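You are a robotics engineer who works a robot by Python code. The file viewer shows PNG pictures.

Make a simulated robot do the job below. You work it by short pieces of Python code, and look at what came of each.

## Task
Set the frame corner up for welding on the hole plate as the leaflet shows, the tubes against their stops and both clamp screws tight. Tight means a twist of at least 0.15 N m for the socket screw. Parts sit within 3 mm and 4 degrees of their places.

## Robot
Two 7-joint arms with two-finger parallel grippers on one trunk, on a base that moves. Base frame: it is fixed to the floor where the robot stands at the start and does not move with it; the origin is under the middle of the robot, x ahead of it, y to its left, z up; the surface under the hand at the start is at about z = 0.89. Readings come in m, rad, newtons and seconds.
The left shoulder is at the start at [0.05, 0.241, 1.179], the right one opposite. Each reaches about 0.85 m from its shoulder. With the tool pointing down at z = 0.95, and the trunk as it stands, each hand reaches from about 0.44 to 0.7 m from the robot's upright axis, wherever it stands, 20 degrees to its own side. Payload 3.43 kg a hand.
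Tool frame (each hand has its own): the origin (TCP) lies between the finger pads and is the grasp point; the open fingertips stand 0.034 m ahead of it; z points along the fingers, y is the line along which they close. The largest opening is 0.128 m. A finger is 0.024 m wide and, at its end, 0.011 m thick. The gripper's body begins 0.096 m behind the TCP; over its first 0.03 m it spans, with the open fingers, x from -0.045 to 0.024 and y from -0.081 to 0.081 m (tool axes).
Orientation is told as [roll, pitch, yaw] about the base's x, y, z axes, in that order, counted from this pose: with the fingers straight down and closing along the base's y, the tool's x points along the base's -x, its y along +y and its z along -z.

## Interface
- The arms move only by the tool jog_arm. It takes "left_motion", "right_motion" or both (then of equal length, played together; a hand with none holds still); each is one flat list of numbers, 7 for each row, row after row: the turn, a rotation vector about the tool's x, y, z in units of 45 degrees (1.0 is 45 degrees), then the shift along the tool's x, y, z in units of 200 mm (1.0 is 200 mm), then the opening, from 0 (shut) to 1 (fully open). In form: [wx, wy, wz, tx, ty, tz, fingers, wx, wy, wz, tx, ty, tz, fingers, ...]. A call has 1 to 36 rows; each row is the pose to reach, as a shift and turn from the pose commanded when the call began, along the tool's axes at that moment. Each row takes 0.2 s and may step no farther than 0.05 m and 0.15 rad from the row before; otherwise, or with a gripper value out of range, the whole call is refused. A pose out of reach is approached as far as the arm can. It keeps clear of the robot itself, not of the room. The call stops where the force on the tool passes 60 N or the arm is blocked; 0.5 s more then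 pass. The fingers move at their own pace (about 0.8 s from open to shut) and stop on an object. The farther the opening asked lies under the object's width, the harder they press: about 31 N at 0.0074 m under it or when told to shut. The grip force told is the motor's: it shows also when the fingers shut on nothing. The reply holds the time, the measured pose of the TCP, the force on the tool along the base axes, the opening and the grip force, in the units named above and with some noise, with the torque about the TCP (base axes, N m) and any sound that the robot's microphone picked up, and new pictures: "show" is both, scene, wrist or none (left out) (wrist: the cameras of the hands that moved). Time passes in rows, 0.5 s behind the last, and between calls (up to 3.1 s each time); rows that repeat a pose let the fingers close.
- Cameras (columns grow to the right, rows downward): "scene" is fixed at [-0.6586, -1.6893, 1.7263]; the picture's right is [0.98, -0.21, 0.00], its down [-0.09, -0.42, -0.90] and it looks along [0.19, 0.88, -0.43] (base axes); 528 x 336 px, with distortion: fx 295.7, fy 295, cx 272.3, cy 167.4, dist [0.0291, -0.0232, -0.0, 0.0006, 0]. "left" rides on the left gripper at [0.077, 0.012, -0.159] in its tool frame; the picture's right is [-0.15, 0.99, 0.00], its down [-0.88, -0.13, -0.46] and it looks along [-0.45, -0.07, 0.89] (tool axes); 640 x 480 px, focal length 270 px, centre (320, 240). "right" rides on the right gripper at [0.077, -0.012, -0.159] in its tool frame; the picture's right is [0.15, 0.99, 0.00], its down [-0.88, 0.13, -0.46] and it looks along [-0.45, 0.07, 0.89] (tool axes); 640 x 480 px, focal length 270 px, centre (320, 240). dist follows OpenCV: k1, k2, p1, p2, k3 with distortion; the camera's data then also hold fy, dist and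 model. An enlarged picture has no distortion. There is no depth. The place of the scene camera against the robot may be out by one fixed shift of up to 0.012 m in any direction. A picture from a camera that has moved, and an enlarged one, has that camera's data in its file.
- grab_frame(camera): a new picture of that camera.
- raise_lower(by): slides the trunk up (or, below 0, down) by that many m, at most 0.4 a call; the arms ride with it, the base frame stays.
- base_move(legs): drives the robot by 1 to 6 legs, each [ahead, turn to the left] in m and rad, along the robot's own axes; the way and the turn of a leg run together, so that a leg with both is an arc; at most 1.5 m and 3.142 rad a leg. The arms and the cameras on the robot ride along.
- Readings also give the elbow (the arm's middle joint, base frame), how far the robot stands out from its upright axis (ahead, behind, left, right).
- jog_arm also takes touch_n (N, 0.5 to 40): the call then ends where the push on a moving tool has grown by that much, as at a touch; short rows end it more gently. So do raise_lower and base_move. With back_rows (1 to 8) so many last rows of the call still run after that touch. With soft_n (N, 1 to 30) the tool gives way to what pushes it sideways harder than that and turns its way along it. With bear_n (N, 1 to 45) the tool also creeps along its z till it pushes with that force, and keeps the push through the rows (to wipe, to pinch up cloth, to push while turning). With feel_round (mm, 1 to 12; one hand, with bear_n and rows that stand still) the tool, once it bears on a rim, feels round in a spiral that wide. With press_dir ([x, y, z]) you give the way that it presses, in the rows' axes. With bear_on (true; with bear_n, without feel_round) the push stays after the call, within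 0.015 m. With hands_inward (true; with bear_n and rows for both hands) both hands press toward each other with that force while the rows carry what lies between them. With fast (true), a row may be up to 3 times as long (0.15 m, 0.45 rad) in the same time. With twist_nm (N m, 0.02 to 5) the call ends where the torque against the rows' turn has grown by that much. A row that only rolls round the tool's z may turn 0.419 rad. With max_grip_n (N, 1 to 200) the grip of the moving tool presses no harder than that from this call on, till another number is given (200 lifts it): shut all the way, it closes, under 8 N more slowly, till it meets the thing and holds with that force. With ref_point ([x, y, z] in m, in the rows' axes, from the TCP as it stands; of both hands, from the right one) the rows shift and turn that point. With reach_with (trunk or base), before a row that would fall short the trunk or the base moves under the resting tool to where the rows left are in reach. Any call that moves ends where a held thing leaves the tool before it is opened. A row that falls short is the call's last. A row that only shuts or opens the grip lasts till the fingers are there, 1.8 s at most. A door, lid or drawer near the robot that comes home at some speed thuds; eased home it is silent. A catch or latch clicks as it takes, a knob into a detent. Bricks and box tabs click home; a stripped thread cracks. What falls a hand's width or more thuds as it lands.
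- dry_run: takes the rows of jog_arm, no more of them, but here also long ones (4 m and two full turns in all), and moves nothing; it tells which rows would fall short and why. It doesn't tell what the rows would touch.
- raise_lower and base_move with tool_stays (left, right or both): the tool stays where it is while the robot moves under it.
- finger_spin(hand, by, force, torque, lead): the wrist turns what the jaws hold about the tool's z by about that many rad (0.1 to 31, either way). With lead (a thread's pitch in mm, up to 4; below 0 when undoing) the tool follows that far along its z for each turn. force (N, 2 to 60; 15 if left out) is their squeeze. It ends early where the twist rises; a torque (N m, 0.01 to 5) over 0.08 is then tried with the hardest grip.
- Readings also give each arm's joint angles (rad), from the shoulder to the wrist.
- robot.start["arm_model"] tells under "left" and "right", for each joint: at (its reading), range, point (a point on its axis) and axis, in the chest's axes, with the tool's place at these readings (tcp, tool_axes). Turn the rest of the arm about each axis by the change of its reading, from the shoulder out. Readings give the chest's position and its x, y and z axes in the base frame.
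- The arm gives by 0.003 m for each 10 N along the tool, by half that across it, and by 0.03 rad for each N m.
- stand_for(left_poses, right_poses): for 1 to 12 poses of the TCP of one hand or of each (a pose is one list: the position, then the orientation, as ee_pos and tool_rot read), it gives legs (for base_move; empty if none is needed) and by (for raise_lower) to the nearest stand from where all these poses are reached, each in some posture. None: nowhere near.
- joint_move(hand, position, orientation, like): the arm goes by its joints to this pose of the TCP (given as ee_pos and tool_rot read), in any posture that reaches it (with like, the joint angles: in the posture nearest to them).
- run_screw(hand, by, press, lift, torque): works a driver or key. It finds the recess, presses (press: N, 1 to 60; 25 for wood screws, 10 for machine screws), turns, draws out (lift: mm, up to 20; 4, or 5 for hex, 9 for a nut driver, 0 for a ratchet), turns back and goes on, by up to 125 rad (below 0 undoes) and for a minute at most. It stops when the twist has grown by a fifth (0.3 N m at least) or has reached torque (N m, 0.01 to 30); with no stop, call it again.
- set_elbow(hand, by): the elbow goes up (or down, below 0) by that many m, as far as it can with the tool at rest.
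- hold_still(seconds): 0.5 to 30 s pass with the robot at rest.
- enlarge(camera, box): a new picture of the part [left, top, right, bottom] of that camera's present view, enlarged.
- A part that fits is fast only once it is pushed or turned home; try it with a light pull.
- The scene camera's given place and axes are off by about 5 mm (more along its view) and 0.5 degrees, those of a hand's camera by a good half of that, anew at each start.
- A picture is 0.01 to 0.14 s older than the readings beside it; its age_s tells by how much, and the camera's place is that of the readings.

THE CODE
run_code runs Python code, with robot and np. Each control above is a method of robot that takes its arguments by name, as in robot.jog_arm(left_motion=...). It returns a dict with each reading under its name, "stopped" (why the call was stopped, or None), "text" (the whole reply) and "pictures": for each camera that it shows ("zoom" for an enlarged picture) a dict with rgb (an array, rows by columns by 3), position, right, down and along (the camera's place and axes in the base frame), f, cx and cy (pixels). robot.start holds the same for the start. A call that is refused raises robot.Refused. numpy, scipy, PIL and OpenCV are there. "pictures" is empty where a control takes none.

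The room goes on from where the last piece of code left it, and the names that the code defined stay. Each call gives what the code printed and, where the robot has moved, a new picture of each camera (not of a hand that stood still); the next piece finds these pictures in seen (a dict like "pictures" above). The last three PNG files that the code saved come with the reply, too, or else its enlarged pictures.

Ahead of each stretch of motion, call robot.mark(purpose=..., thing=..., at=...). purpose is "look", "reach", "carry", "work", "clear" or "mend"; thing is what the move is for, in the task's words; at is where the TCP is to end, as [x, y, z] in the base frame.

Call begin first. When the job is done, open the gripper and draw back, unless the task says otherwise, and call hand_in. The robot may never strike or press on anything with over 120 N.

Request:
begin()

```text
The code runs in /workdir/runs/start0.
time_s: 0.0
left_ee_pos: [0.3694, -0.045, 1.1372]
left_tool_rot: [-0.002, -0.002, 0.002]
left_force: [-0.1, 0.1, -0.1]
left_moment: [-0.04, -0.01, -0.03]
left_width: 0.1282
left_grasp_force: 0.1
left_joint angles: [1.922, 0.068, -1.34, 1.513, -1.225, 1.829, -1.609]
left_elbow: [0.3387, 0.2441, 1.2883]
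right_ee_pos: [0.2987, -0.3242, 1.1769]
right_tool_rot: [0.0, 0.0, 0.0]
right_force: [-0.3, 0.5, -0.3]
right_moment: [-0.02, 0.0, 0.01]
right_width: 0.128
right_grasp_force: 0.1
right_joint angles: [-0.005, 2.1, 0.578, 2.049, -0.831, 1.754, -2.431]
right_elbow: [0.0688, -0.5011, 1.3436]
trunk travel left (down, up): [-0.35, 0.051]
robot x, y, heading: [-0.0006, -0.0007, -0.005]
stands out: [0.417, 0.28, 0.3, 0.578]
chest position: [0.0003, -0.0001, 1.1777]
chest axes: [[1.0, 0.0, 0.0], [0.0, 1.0, 0.0], [0.0, 0.0, 1.0]]
at 0 s; pictures: scene, right, left
```

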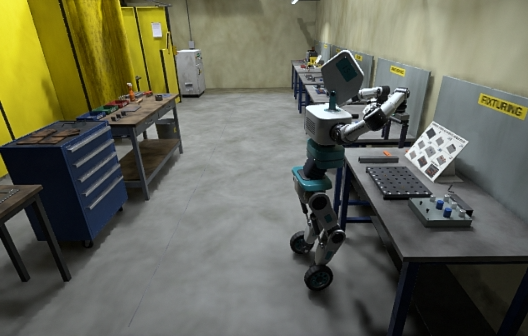

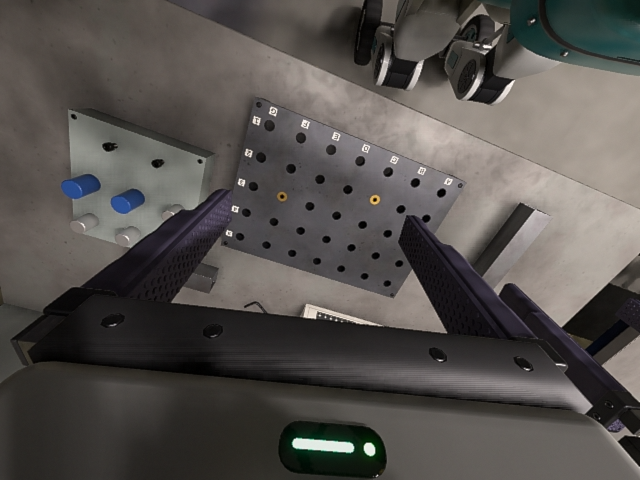

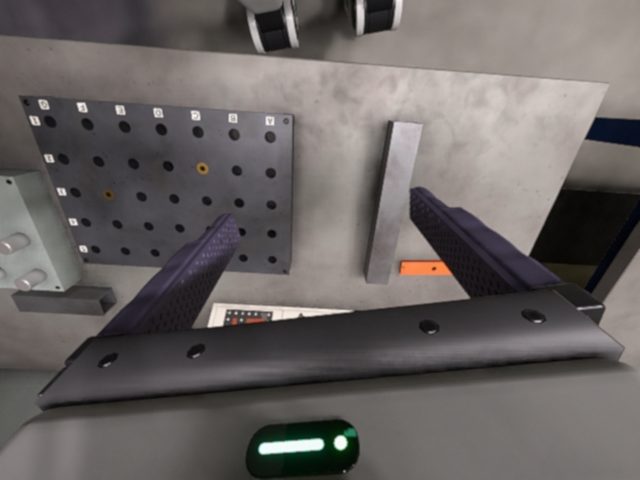

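```python
import numpy as np, cv2
from PIL import Image
print(robot.start.keys())
print(robot.start['arm_model'])
for k,v in robot.start['pictures'].items():
    print(k,{a:b for a,b in v.items() if a!='rgb'})
r=robot.enlarge(camera='scene', box=[395,115,485,190])
print(r['text'])
Image.fromarray(r['pictures']['zoom']['rgb']).save('a.png')
r=robot.enlarge(camera='scene', box=[350,140,490,240])
Image.fromarray(r['pictures']['zoom']['rgb']).save('b.png')
```

```text
dict_keys(['stopped', 'text', 'time_s', 'left_ee_pos', 'left_tool_rot', 'left_force', 'left_moment', 'left_width', 'left_grasp_force', 'left_joint angles', 'left_elbow', 'right_ee_pos', 'right_tool_rot', 'right_force', 'right_moment', 'right_width', 'right_grasp_force', 'right_joint angles', 'right_elbow', 'trunk travel left (down, up)', 'robot x, y, heading', 'stands out', 'chest position', 'chest axes', 'pictures', 'arm_model'])
{'left': {'at': [1.92108, 0.06754, -1.34094, 1.51337, -1.22452, 1.82911, -1.6085], 'range': [[-1.15192, 2.96706], [-0.40143, 2.56563], [-2.56563, 2.56563], [0.03491, 2.51327], [-2.86234, 2.86234], [-2.00713, 2.00713], [-3.00197, 3.00197]], 'point': [[0.05, 0.1768, 0.0], [0.05, 0.2412, 0.0], [0.1372, 0.2474, 0.0318], [0.3402, 0.2426, 0.1109], [0.3625, 0.1524, 0.142], [0.3701, -0.0447, 0.1942], [0.3701, -0.0447, 0.1392]], 'axis': [[0.0, -1.0, 0.0], [-0.3431, 0.0, 0.9393], [-0.9372, -0.0674, -0.3423], [0.3485, -0.2273, -0.9093], [-0.0374, 0.966, -0.2558], [0.9993, 0.0387, 0.0], [0.0, 0.0005, 1.0]], 'slides': [False, False, False, False, False, False, False], 'tcp': [0.3701, -0.0448, -0.0418], 'tool_axes': [[-1.0, -0.001, 0.0], [-0.001, 1.0, -0.0005], [0.0, -0.0005, -1.0]]}, 'right': {'at': [-0.00454, 2.09893, 0.57753, 2.04954, -0.83043, 1.75458, -2.43055], 'range': [[-1.15192, 2.96706],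 [-0.40143, 2.56563], [-2.56563, 2.56563], [0.03491, 2.51327], [-2.86234, 2.86234], [-2.00713, 2.00713], [-3.00197, 3.00197]], 'point': [[0.05, -0.1767, 0.0], [0.05, -0.2411, 0.0], [0.0502, -0.3215, 0.0469], [0.0675, -0.5034, 0.1655], [0.1468, -0.4546, 0.1964], [0.2986, -0.3236, 0.2337], [0.2986, -0.3236, 0.1787]], 'axis': [[0.0, -1.0, 0.0], [-1.0, 0.0, 0.0046], [0.0023, -0.8638, 0.5039], [-0.5426, 0.4221, 0.7262], [0.7445, 0.642, 0.1831], [-0.6532, 0.7572, 0.0007], [-0.0002, 0.0008, -1.0]], 'slides': [False, False, False, False, False, False, False], 'tcp': [0.2986, -0.3234, -0.0023], 'tool_axes': [[-1.0, -0.0008, 0.0002], [-0.0008, 1.0, 0.0008], [-0.0002, 0.0008, -1.0]]}}
scene {'position': array([-0.6586, -1.6893,  1.7263]), 'right': array([ 0.9784, -0.2068,  0.    ]), 'down': array([-0.0883, -0.4176, -0.9043]), 'along': array([ 0.187 ,  0.8848, -0.4268]), 'f': 295.7, 'cx': 272.3, 'cy': 167.4, 'fy': 295.0, 'dist': array([ 0.0291, -0.0232, -0.    ,  0.0006,  0.    ]), 'model': 'radial', 'age_s': 0.056}
right {'position': array([ 0.2218, -0.3351,  1.3347]), 'right': array([-0.1455,  0.9894,  0.0021]), 'down': array([0.8805, 0.1285, 0.4562]), 'along': array([ 0.451 ,  0.0681, -0.8899]), 'f': 270.4, 'cx': 320.0, 'cy': 240.0, 'age_s': 0.048}
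left {'position': array([ 0.2935, -0.0337,  1.2978]), 'right': array([ 1.449e-01,  9.895e-01, -4.000e-04]), 'down': array([ 0.881 , -0.1288,  0.4554]), 'along': array([ 0.4506, -0.0664, -0.8903]), 'f': 270.4, 'cx': 320.0, 'cy': 240.0, 'age_s': 0.039}
4.48 times; it has an f, cx and cy of its own
at 0 s; pictures: a.png, b.png
```

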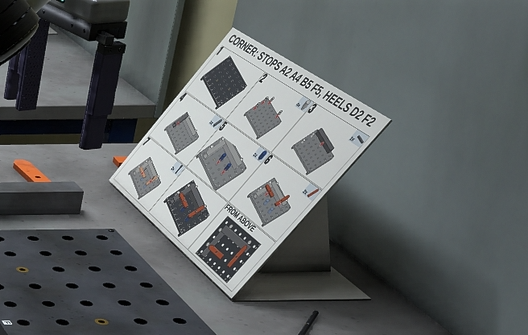

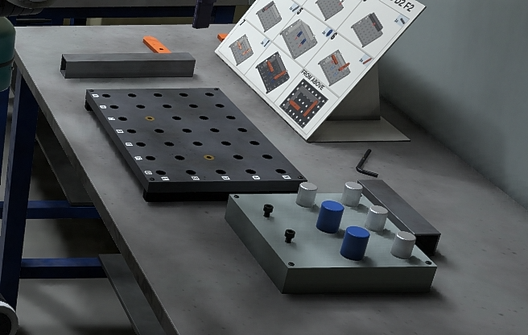

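```python
def zoom(cam, box, name=None):
    r=robot.enlarge(camera=cam, box=box)
    p=r['pictures']['zoom']
    if name: Image.fromarray(p['rgb']).save(name)
    return p
z1=zoom('scene',[410,118,470,156])
z2=zoom('scene',[408,145,468,183])
print(z1['rgb'].shape,{a:b for a,b in z1.items() if a!='rgb'})
Image.fromarray(cv2.resize(z1['rgb'],None,fx=2.5,fy=2.5,interpolation=cv2.INTER_CUBIC)).save('a.png')
Image.fromarray(cv2.resize(z2['rgb'],None,fx=2.5,fy=2.5,interpolation=cv2.INTER_CUBIC)).save('b.png')
```

```text
(335, 528, 3) {'position': array([-0.6586, -1.6893,  1.7263]), 'right': array([ 0.9784, -0.2068,  0.    ]), 'down': array([-0.0883, -0.4176, -0.9043]), 'along': array([ 0.187 ,  0.8848, -0.4268]), 'f': 2613.8, 'cx': -1206.4, 'cy': 434.6, 'age_s': 0.056}
at 0 s; pictures: a.png, b.png
```

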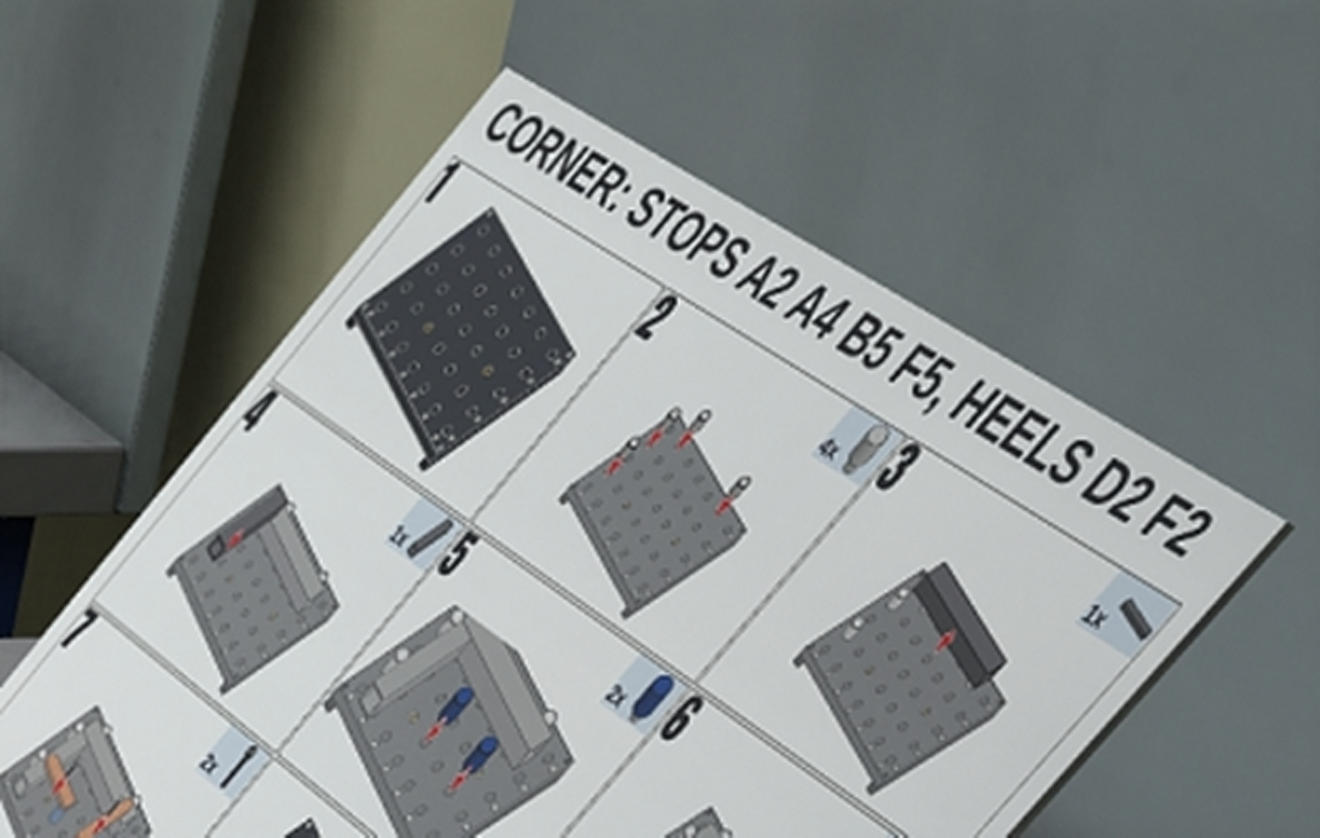

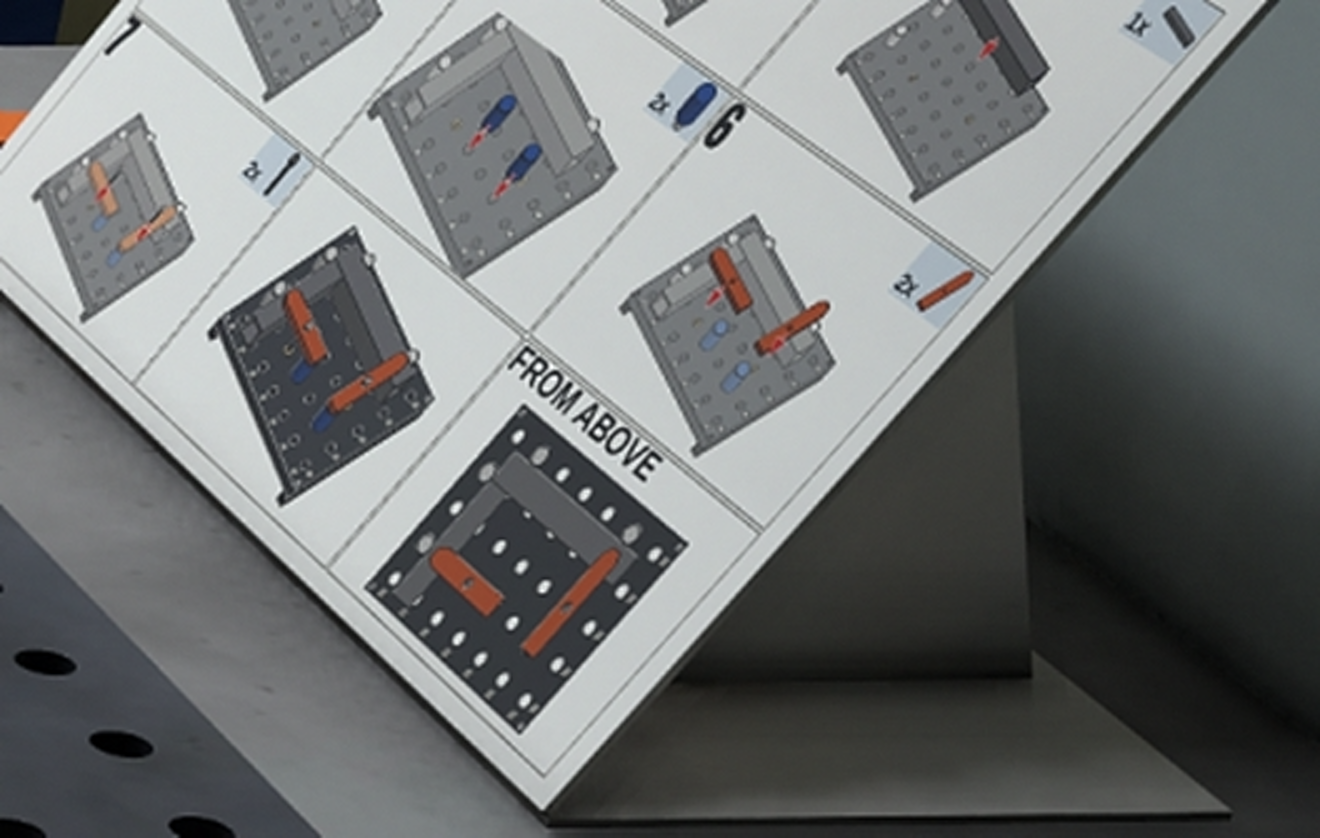

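```python
def proj(p,P):
    P=np.atleast_2d(P)-p['position']
    x=P@p['right'];y=P@p['down'];z=P@p['along']
    xn,yn=x/z,y/z
    if 'dist' in p:
        k1,k2,p1,p2,k3=p['dist']; r2=xn**2+yn**2; k=1+k1*r2+k2*r2**2+k3*r2**3
        xn,yn=xn*k+2*p1*xn*yn+p2*(r2+2*xn**2), yn*k+p1*(r2+2*yn**2)+2*p2*xn*yn
    return np.stack([p['cx']+p['f']*xn,p['cy']+p.get('fy',p['f'])*yn],1)
def ray(p,u,v):
    d=p['along']+p['right']*(u-p['cx'])/p['f']+p['down']*(v-p['cy'])/p.get('fy',p['f'])
    return d/np.linalg.norm(d)
def hit(p,u,v,z):
    d=ray(p,u,v); t=(z-p['position'][2])/d[2]; return p['position']+t*d
def tri(obs):
    A=np.zeros((3,3));b=np.zeros(3)
    for p,u,v in obs:
        d=ray(p,u,v);M=np.eye(3)-np.outer(d,d);A+=M;b+=M@p['position']
    X=np.linalg.solve(A,b)
    return X,[np.round(proj(p,X)[0]-[u,v],1) for p,u,v in obs]
zl=zoom('scene',[402,118,472,186])
print(zl['rgb'].shape,zl['f'])
Image.fromarray(cv2.resize(zl['rgb'],None,fx=3,fy=3,interpolation=cv2.INTER_CUBIC)).save('a.png')
zr=zoom('right',[40,80,280,300],'b.png')
zl2=zoom('left',[0,80,320,330],'c.png')
```

```text
(335, 528, 3) 1460.6
at 0 s; pictures: a.png, b.png, c.png
```

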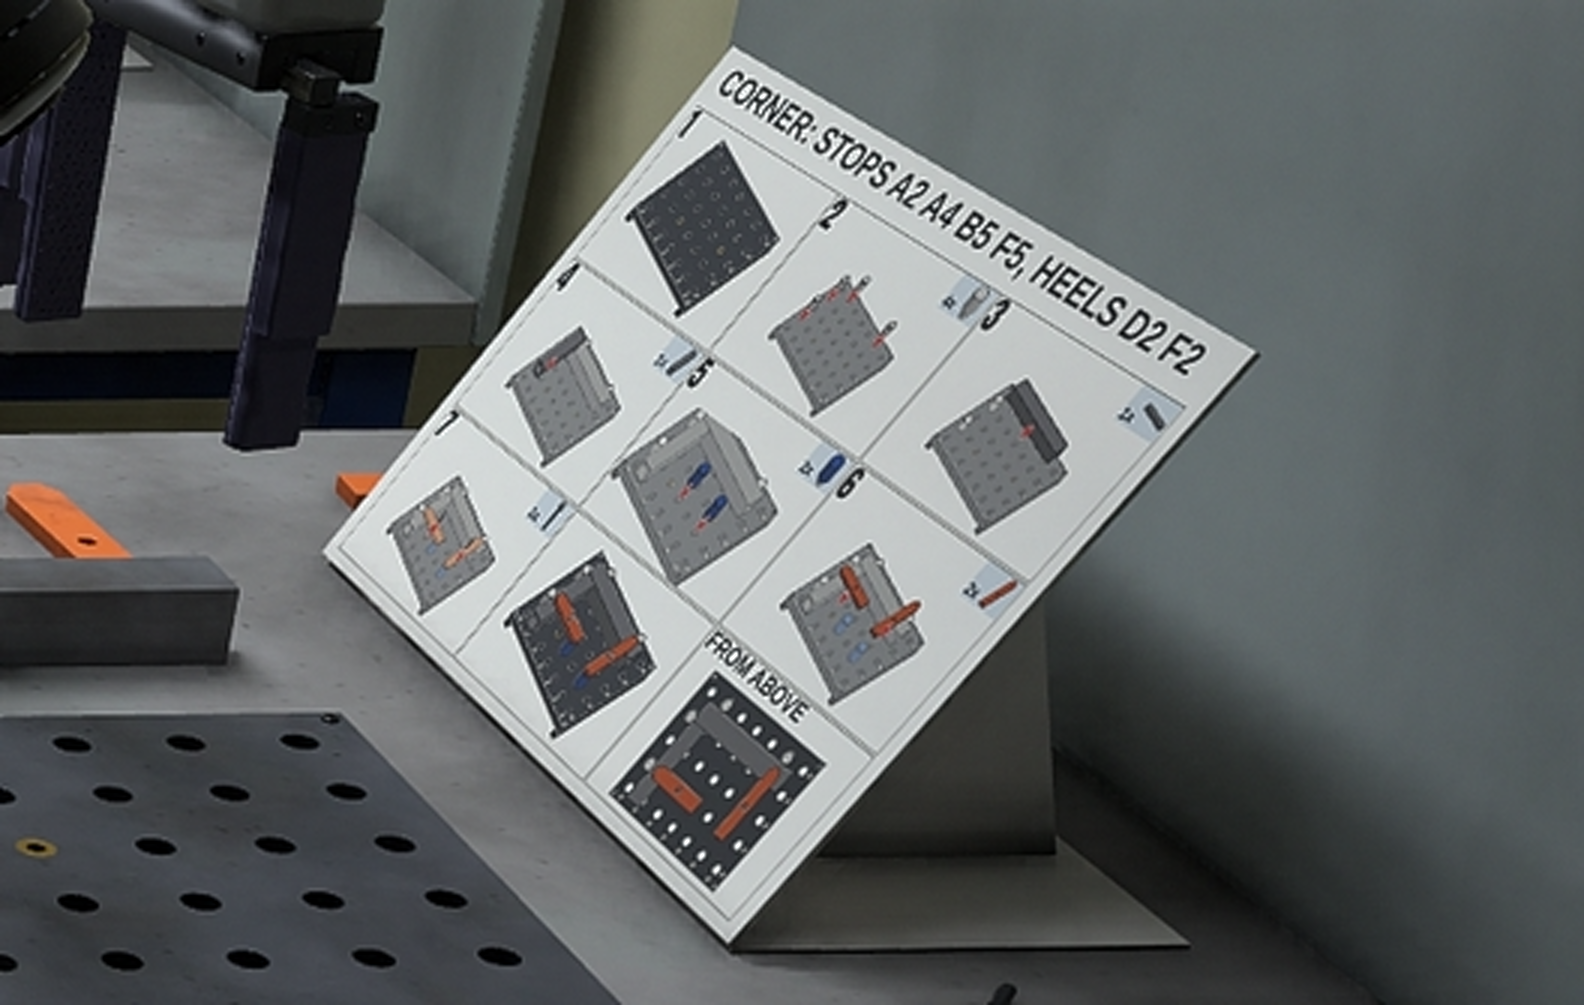

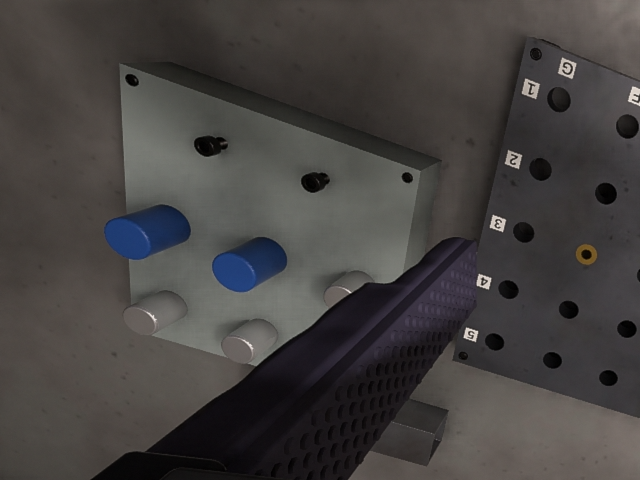

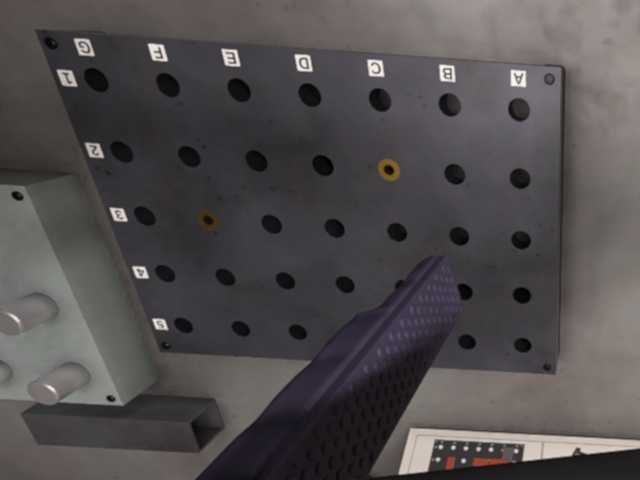

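```python
cs=np.array([[735,46],[1258,350],[730,945],[324,553]])/3
# directions -> homography for each tile
dirs=[ray(zl,*c) for c in cs]
W,H=1400,1500
def rect(p,W=W,H=H):
    pts=np.array([proj(p,p['position']+d)[0] for d in dirs],np.float32)
    M=cv2.getPerspectiveTransform(pts,np.float32([[0,0],[W,0],[W,H],[0,H]]))
    im=cv2.warpPerspective(p['rgb'],M,(W,H),flags=cv2.INTER_CUBIC)
    m=cv2.warpPerspective(np.pad(np.ones((p['rgb'].shape[0]-6,p['rgb'].shape[1]-6),np.float32),3),M,(W,H))
    return im,m
acc=np.zeros((H,W,3));w=np.zeros((H,W))
for box in ([402,118,474,164],[402,140,474,186],[410,118,470,156],[404,145,464,183],[404,130,464,168],[412,134,472,172]):
    im,m=rect(zoom('scene',box)); acc+=im*m[...,None]; w+=m
out=(acc/np.maximum(w,1e-6)[...,None]).clip(0,255).astype(np.uint8)
Image.fromarray(out).save('a.png')
Image.fromarray(cv2.resize(out[980:1500,900:1400],None,fx=2,fy=2,interpolation=cv2.INTER_CUBIC)).save('b.png')
```

```text
at 0 s; pictures: a.png, b.png
```

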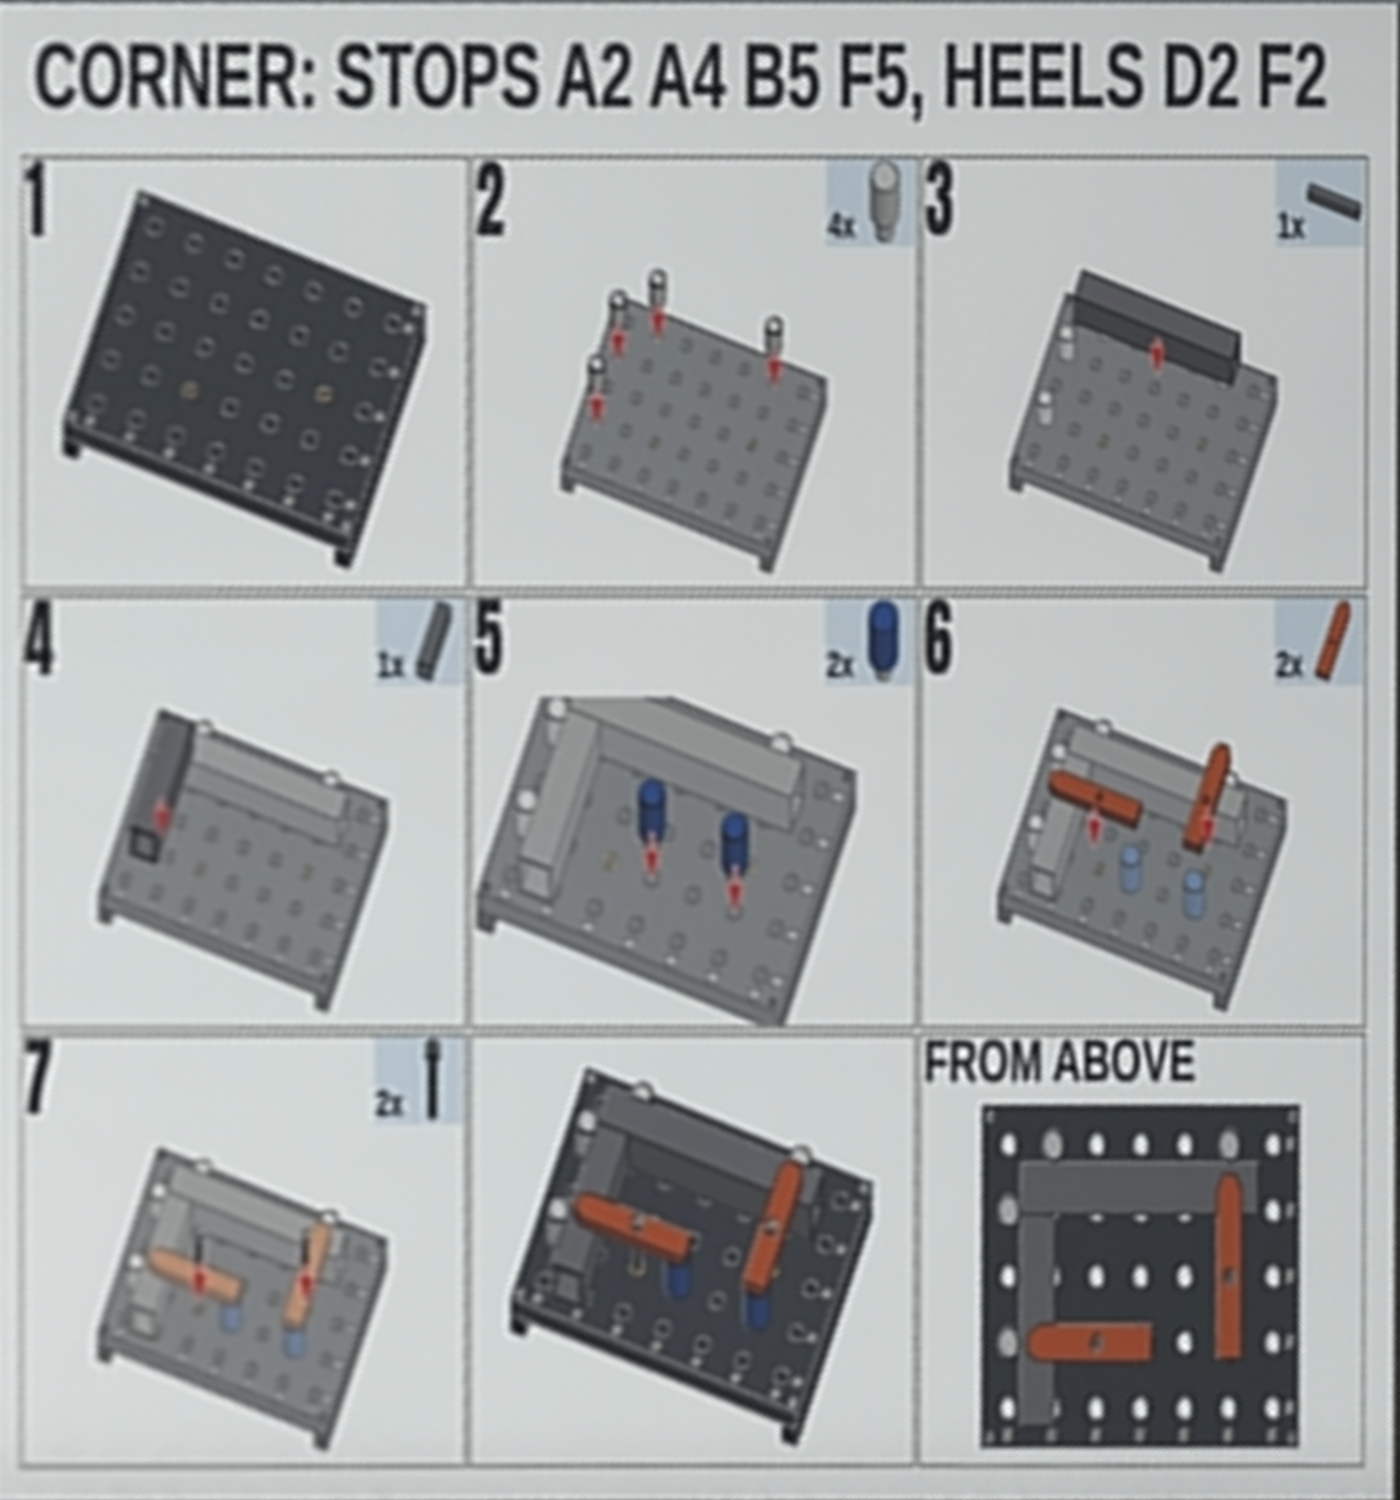

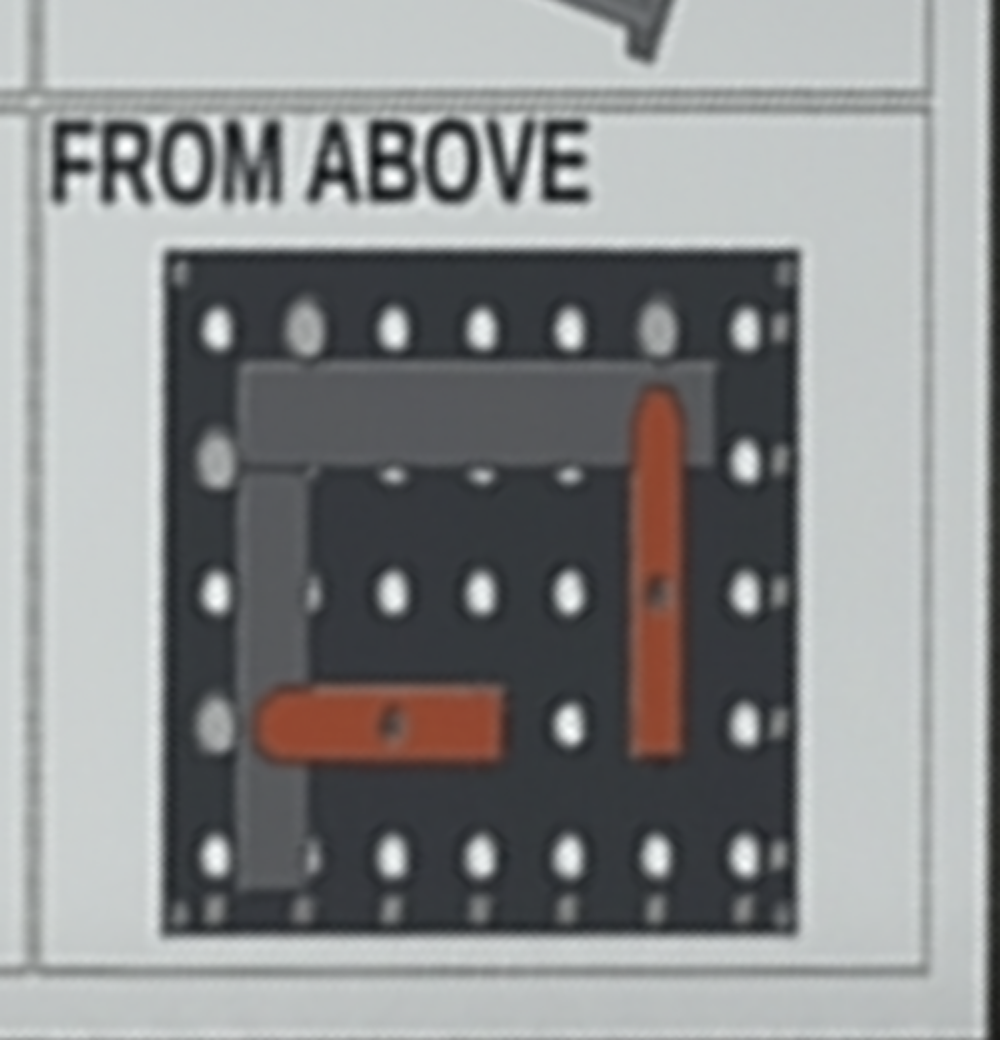

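```python
S0=robot.start['pictures']
zR=zoom('right',[215,85,475,305]); zL=zoom('left',[10,80,300,290]); zS=zoom('scene',[360,155,440,205])
for n,p in (('a',zR),('b',zL),('c',zS)):
    Image.fromarray(cv2.resize(p['rgb'],None,fx=2,fy=2,interpolation=cv2.INTER_CUBIC)).save(n+'.png')
```

```text
at 0 s; pictures: a.png, b.png, c.png
```

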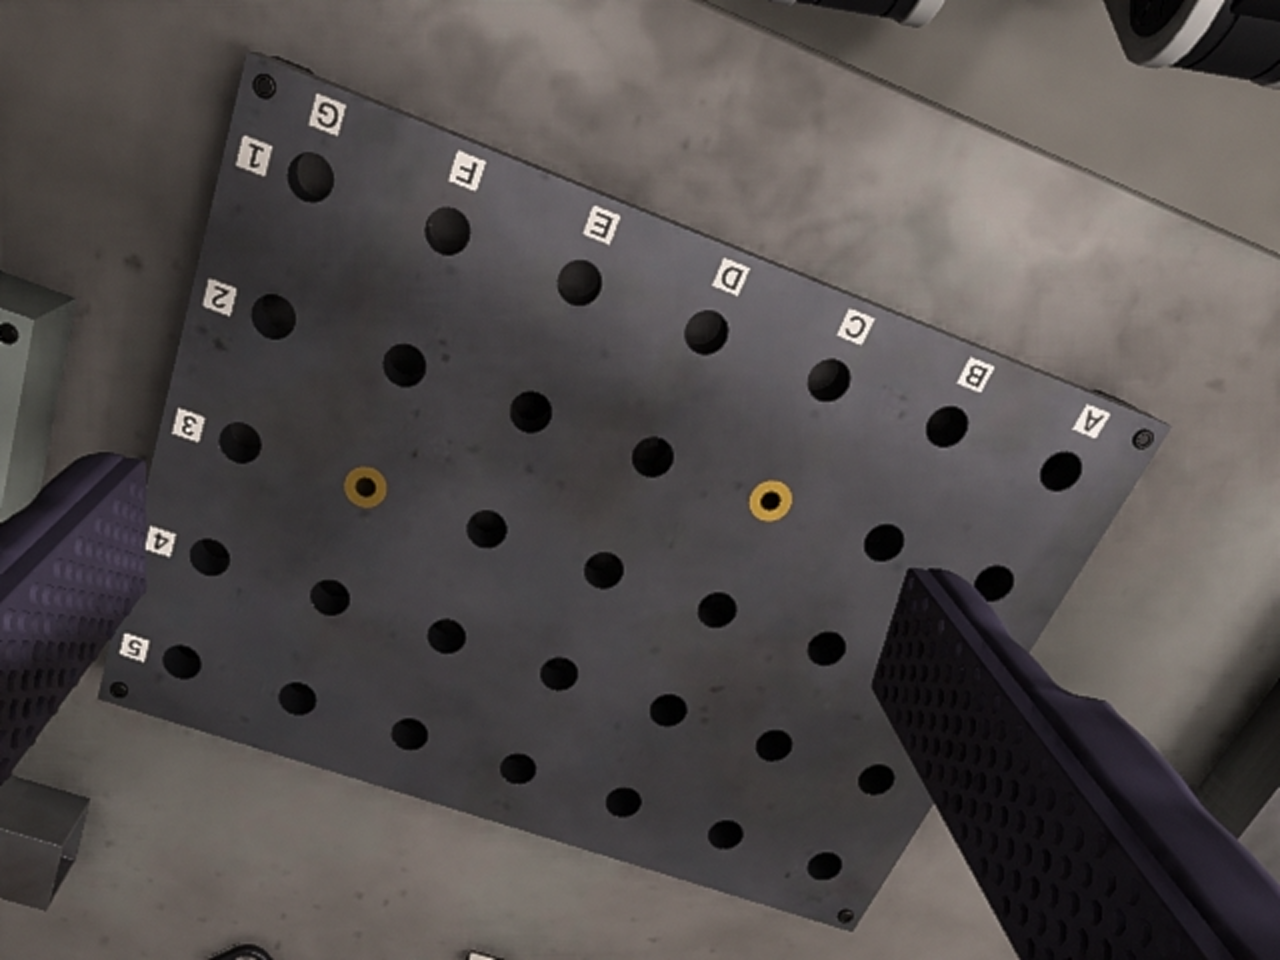

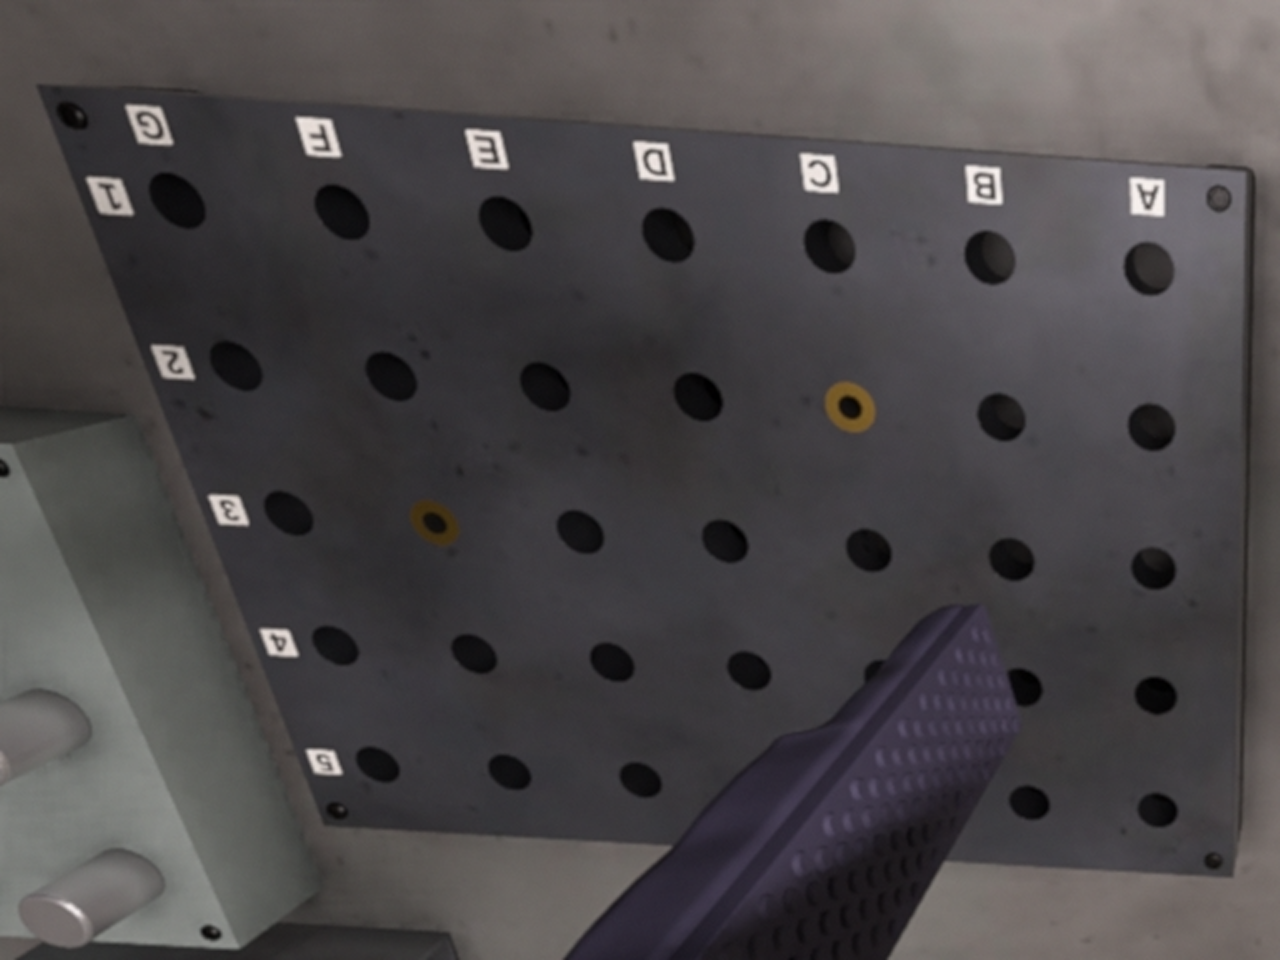

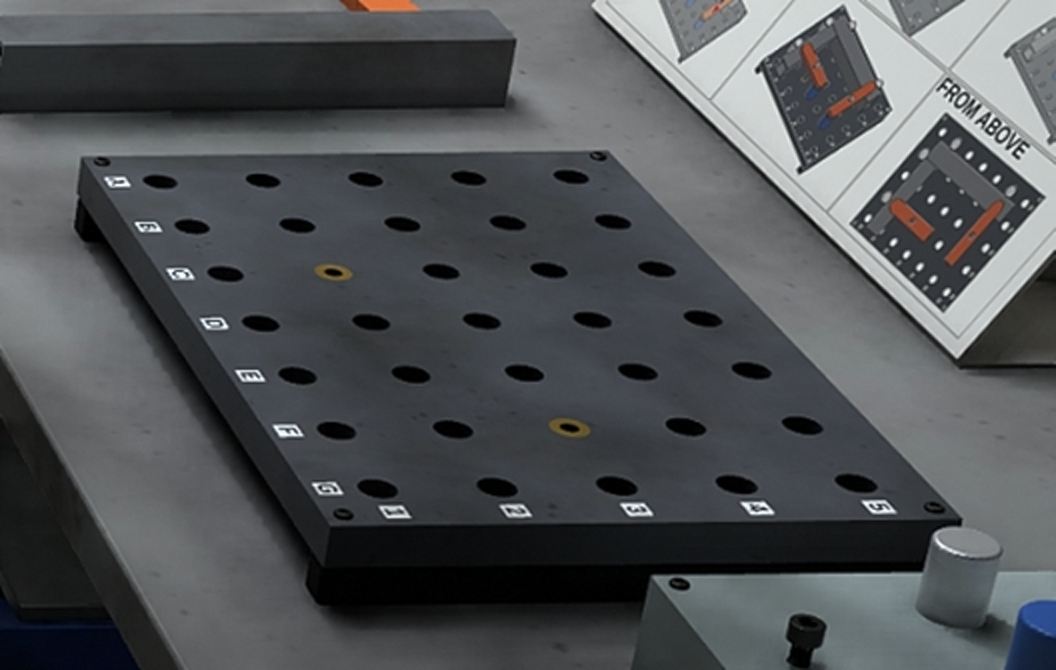

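```python
from scipy.optimize import least_squares
from scipy.spatial.transform import Rotation as Rot
from scipy import ndimage as ndi
def h2(u): return (np.array(u,float)+0.5)/2-0.5
man={'R':{(6,0):(310,177),(0,0):(1061,470),(6,4):(181,661),(0,4):(824,865)},
     'L':{(6,0):(177,200),(0,0):(1149,268),(6,4):(377,764),(0,4):(1157,809)},
     'S':{(6,0):(377,488),(0,0):(160,181),(6,4):(856,483),(0,4):(570,177)}}
ims={'R':zR,'L':zL,'S':zS}
for k in man['R']:
    print(k,tri([(ims[c],*h2(man[c][k])) for c in 'RL']), tri([(ims[c],*h2(man[c][k])) for c in 'RLS'])[0])
def sample(img,uv):
    return ndi.map_coordinates(img,[uv[:,1],uv[:,0]],order=1,mode='nearest')
def fit_circle_edge(gray, f, r0, dr, sign=1, n=48, iters=3, c0=(0,0)):
    # f maps plane xy (N,2) -> pixels ; sign=+1: dark inside
    c=np.array(c0,float); r=r0
    th=np.linspace(0,2*np.pi,n,endpoint=False); D=np.stack([np.cos(th),np.sin(th)],1)
    for it in range(iters):
        rs=r0+np.linspace(-dr,dr,41)
        pts=c+D[:,None,:]*rs[None,:,None]
        v=sample(gray,f(pts.reshape(-1,2))).reshape(n,-1)
        g=ndi.gaussian_filter1d(v,1.5,axis=1,order=1)
        g=g*sign if sign else np.abs(g)
        i=g[:,1:-1].argmax(1)+1; a=g[np.arange(n),i-1];b=g[np.arange(n),i];cc=g[np.arange(n),i+1]
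        off=np.clip(0.5*(a-cc)/(a-2*b+cc-1e-9),-1,1)
        rr=rs[i]+off*(rs[1]-rs[0]); E=c+D*rr[:,None]
        s=least_squares(lambda q:(np.linalg.norm(E-q[:2],axis=1)-q[2])/dr*10,[*c,r0],loss='cauchy',f_scale=0.5,x_scale=dr)
        c=s.x[:2]; r=s.x[2]
    res=np.abs(np.linalg.norm(E-c,axis=1)-r)
    return c,r,np.percentile(res,75)
det={}
for c in 'RLS':
    Hm=cv2.getPerspectiveTransform(np.float32(list(man[c].keys()))*50,np.float32([h2(v) for v in man[c].values()]))
    g=ims[c]['rgb'].astype(float).mean(2)
    det[c]={}
    for i in range(7):
        for j in range(5):
            f=lambda q:cv2.perspectiveTransform((q+[i*50,j*50])[None].astype(np.float64),Hm)[0]
            if (i,j) in((2,1),(5,2)): continue
            cc,r,e=fit_circle_edge(g,f,8,3)
            if e<0.3 and abs(r-8)<0.6: det[c][(i,j)]=(f(cc[None])[0],r)
    print(c,len(det[c]),np.mean([v[1] for v in det[c].values()]))
def platepts(q,ij,pitch=0.05):
    ij=np.atleast_2d(ij).astype(float)
    ex=np.array([np.sin(q[3]),-np.cos(q[3]),0]); ey=np.array([np.cos(q[3]),np.sin(q[3]),0])
    return np.array(q[:3])+pitch*(ij[:,:1]*ex+ij[:,1:]*ey)
for c in 'RLS':
    ij=np.array(list(det[c].keys())); uv=np.array([v[0] for v in det[c].values()])
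    s=least_squares(lambda q:(proj(ims[c],platepts(q,ij))-uv).ravel(),[0.38,-0.06,0.92,-0.2])
    print(c,s.x.round(4),np.degrees(s.x[3]),np.std(s.fun))
```

```text
(6, 0) (array([ 0.26414481, -0.40518556,  0.89250221]), [array([ 0.2, -0.9]), array([0.2, 1.1])]) [ 0.26765296 -0.40711602  0.89376282]
(0, 0) (array([ 0.32755534, -0.11026666,  0.88987857]), [array([ 0.2, -0.6]), array([-0.1,  0.7])]) [ 0.33050675 -0.11267421  0.89380334]
(6, 4) (array([ 0.46005825, -0.44740995,  0.8925497 ]), [array([-0.2,  0.4]), array([ 0. , -0.4])]) [ 0.46401759 -0.44971759  0.89369535]
(0, 4) (array([ 0.52515821, -0.15309402,  0.88964841]), [array([-0.2,  0.6]), array([-0. , -0.7])]) [ 0.52745144 -0.15453818  0.89296414]
R 32 7.940716726614768
L 29 7.816839625111858
S 12 7.956164969218552
R [ 0.3278 -0.1118  0.8923 -0.2117] -12.130271396196058 0.10931452554101902
L [ 0.327  -0.1094  0.8954 -0.2122] -12.156348801095257 0.17941241344934214
S [ 0.3316 -0.1228  0.8999 -0.2028] -11.618848445473153 0.6139950697238284
at 0 s; pictures: none, as the robot has not moved
```

```python
def big(p,name,s=2): Image.fromarray(cv2.resize(p['rgb'],None,fx=s,fy=s,interpolation=cv2.INTER_CUBIC)).save(name)
tR=zoom('right',[50,100,240,300]); tS=zoom('scene',[404,178,480,230]); tR2=zoom('right',[170,250,320,340])
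big(tR,'a.png');big(tS,'b.png',2);big(tR2,'c.png')
```

```text
at 0 s; pictures: a.png, b.png, c.png
```

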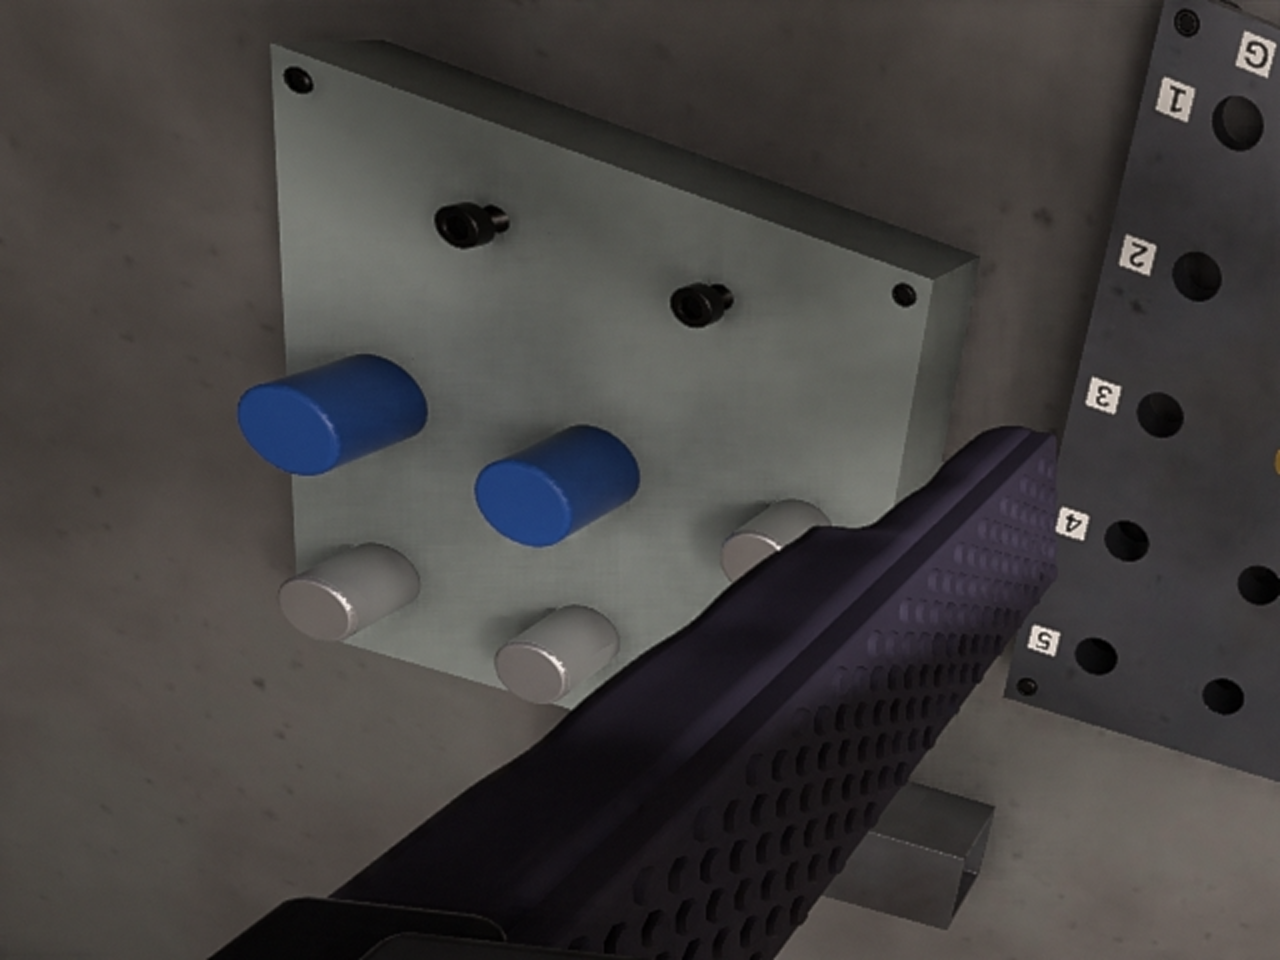

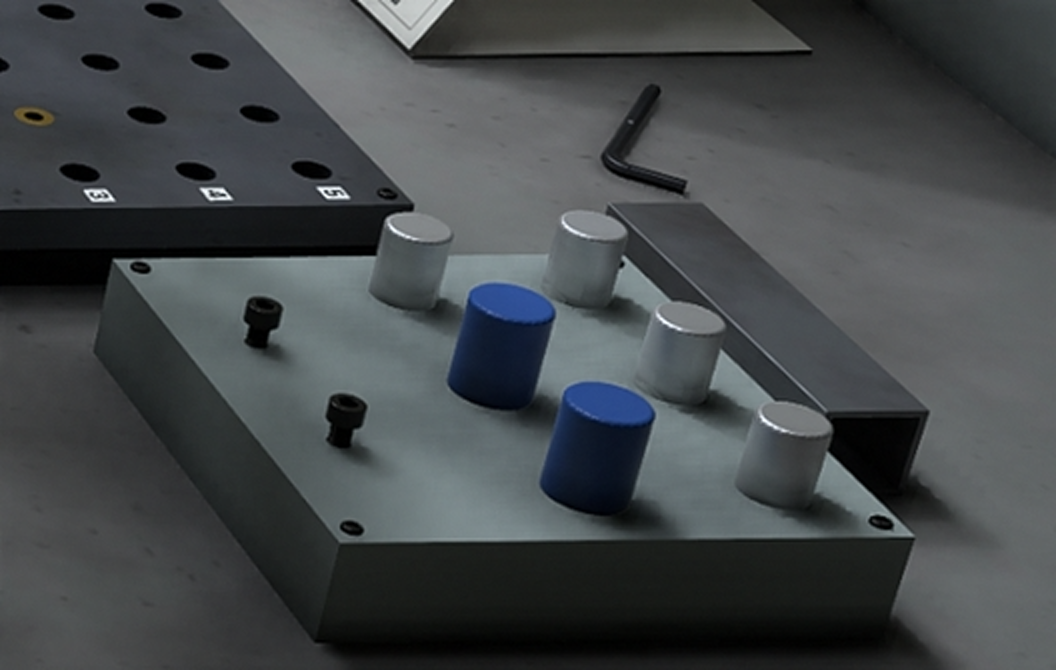

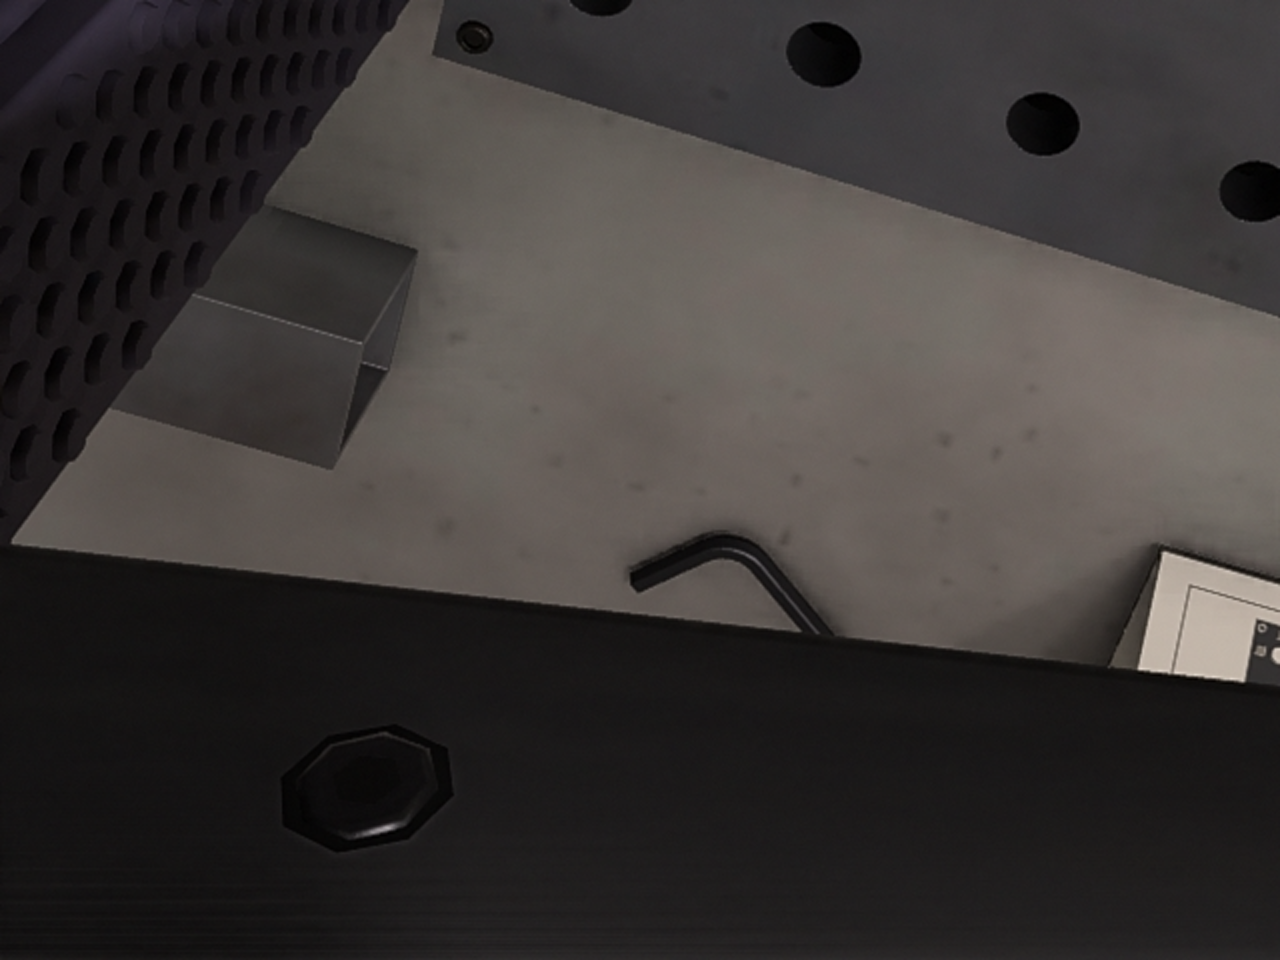

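```python
uL=zoom('left',[330,105,510,300]); uS=zoom('scene',[352,138,422,182]); uS2=zoom('scene',[330,110,528,300])
big(uL,'a.png');big(uS,'b.png',2);big(uS2,'c.png')
```

```text
at 0 s; pictures: a.png, b.png, c.png
```

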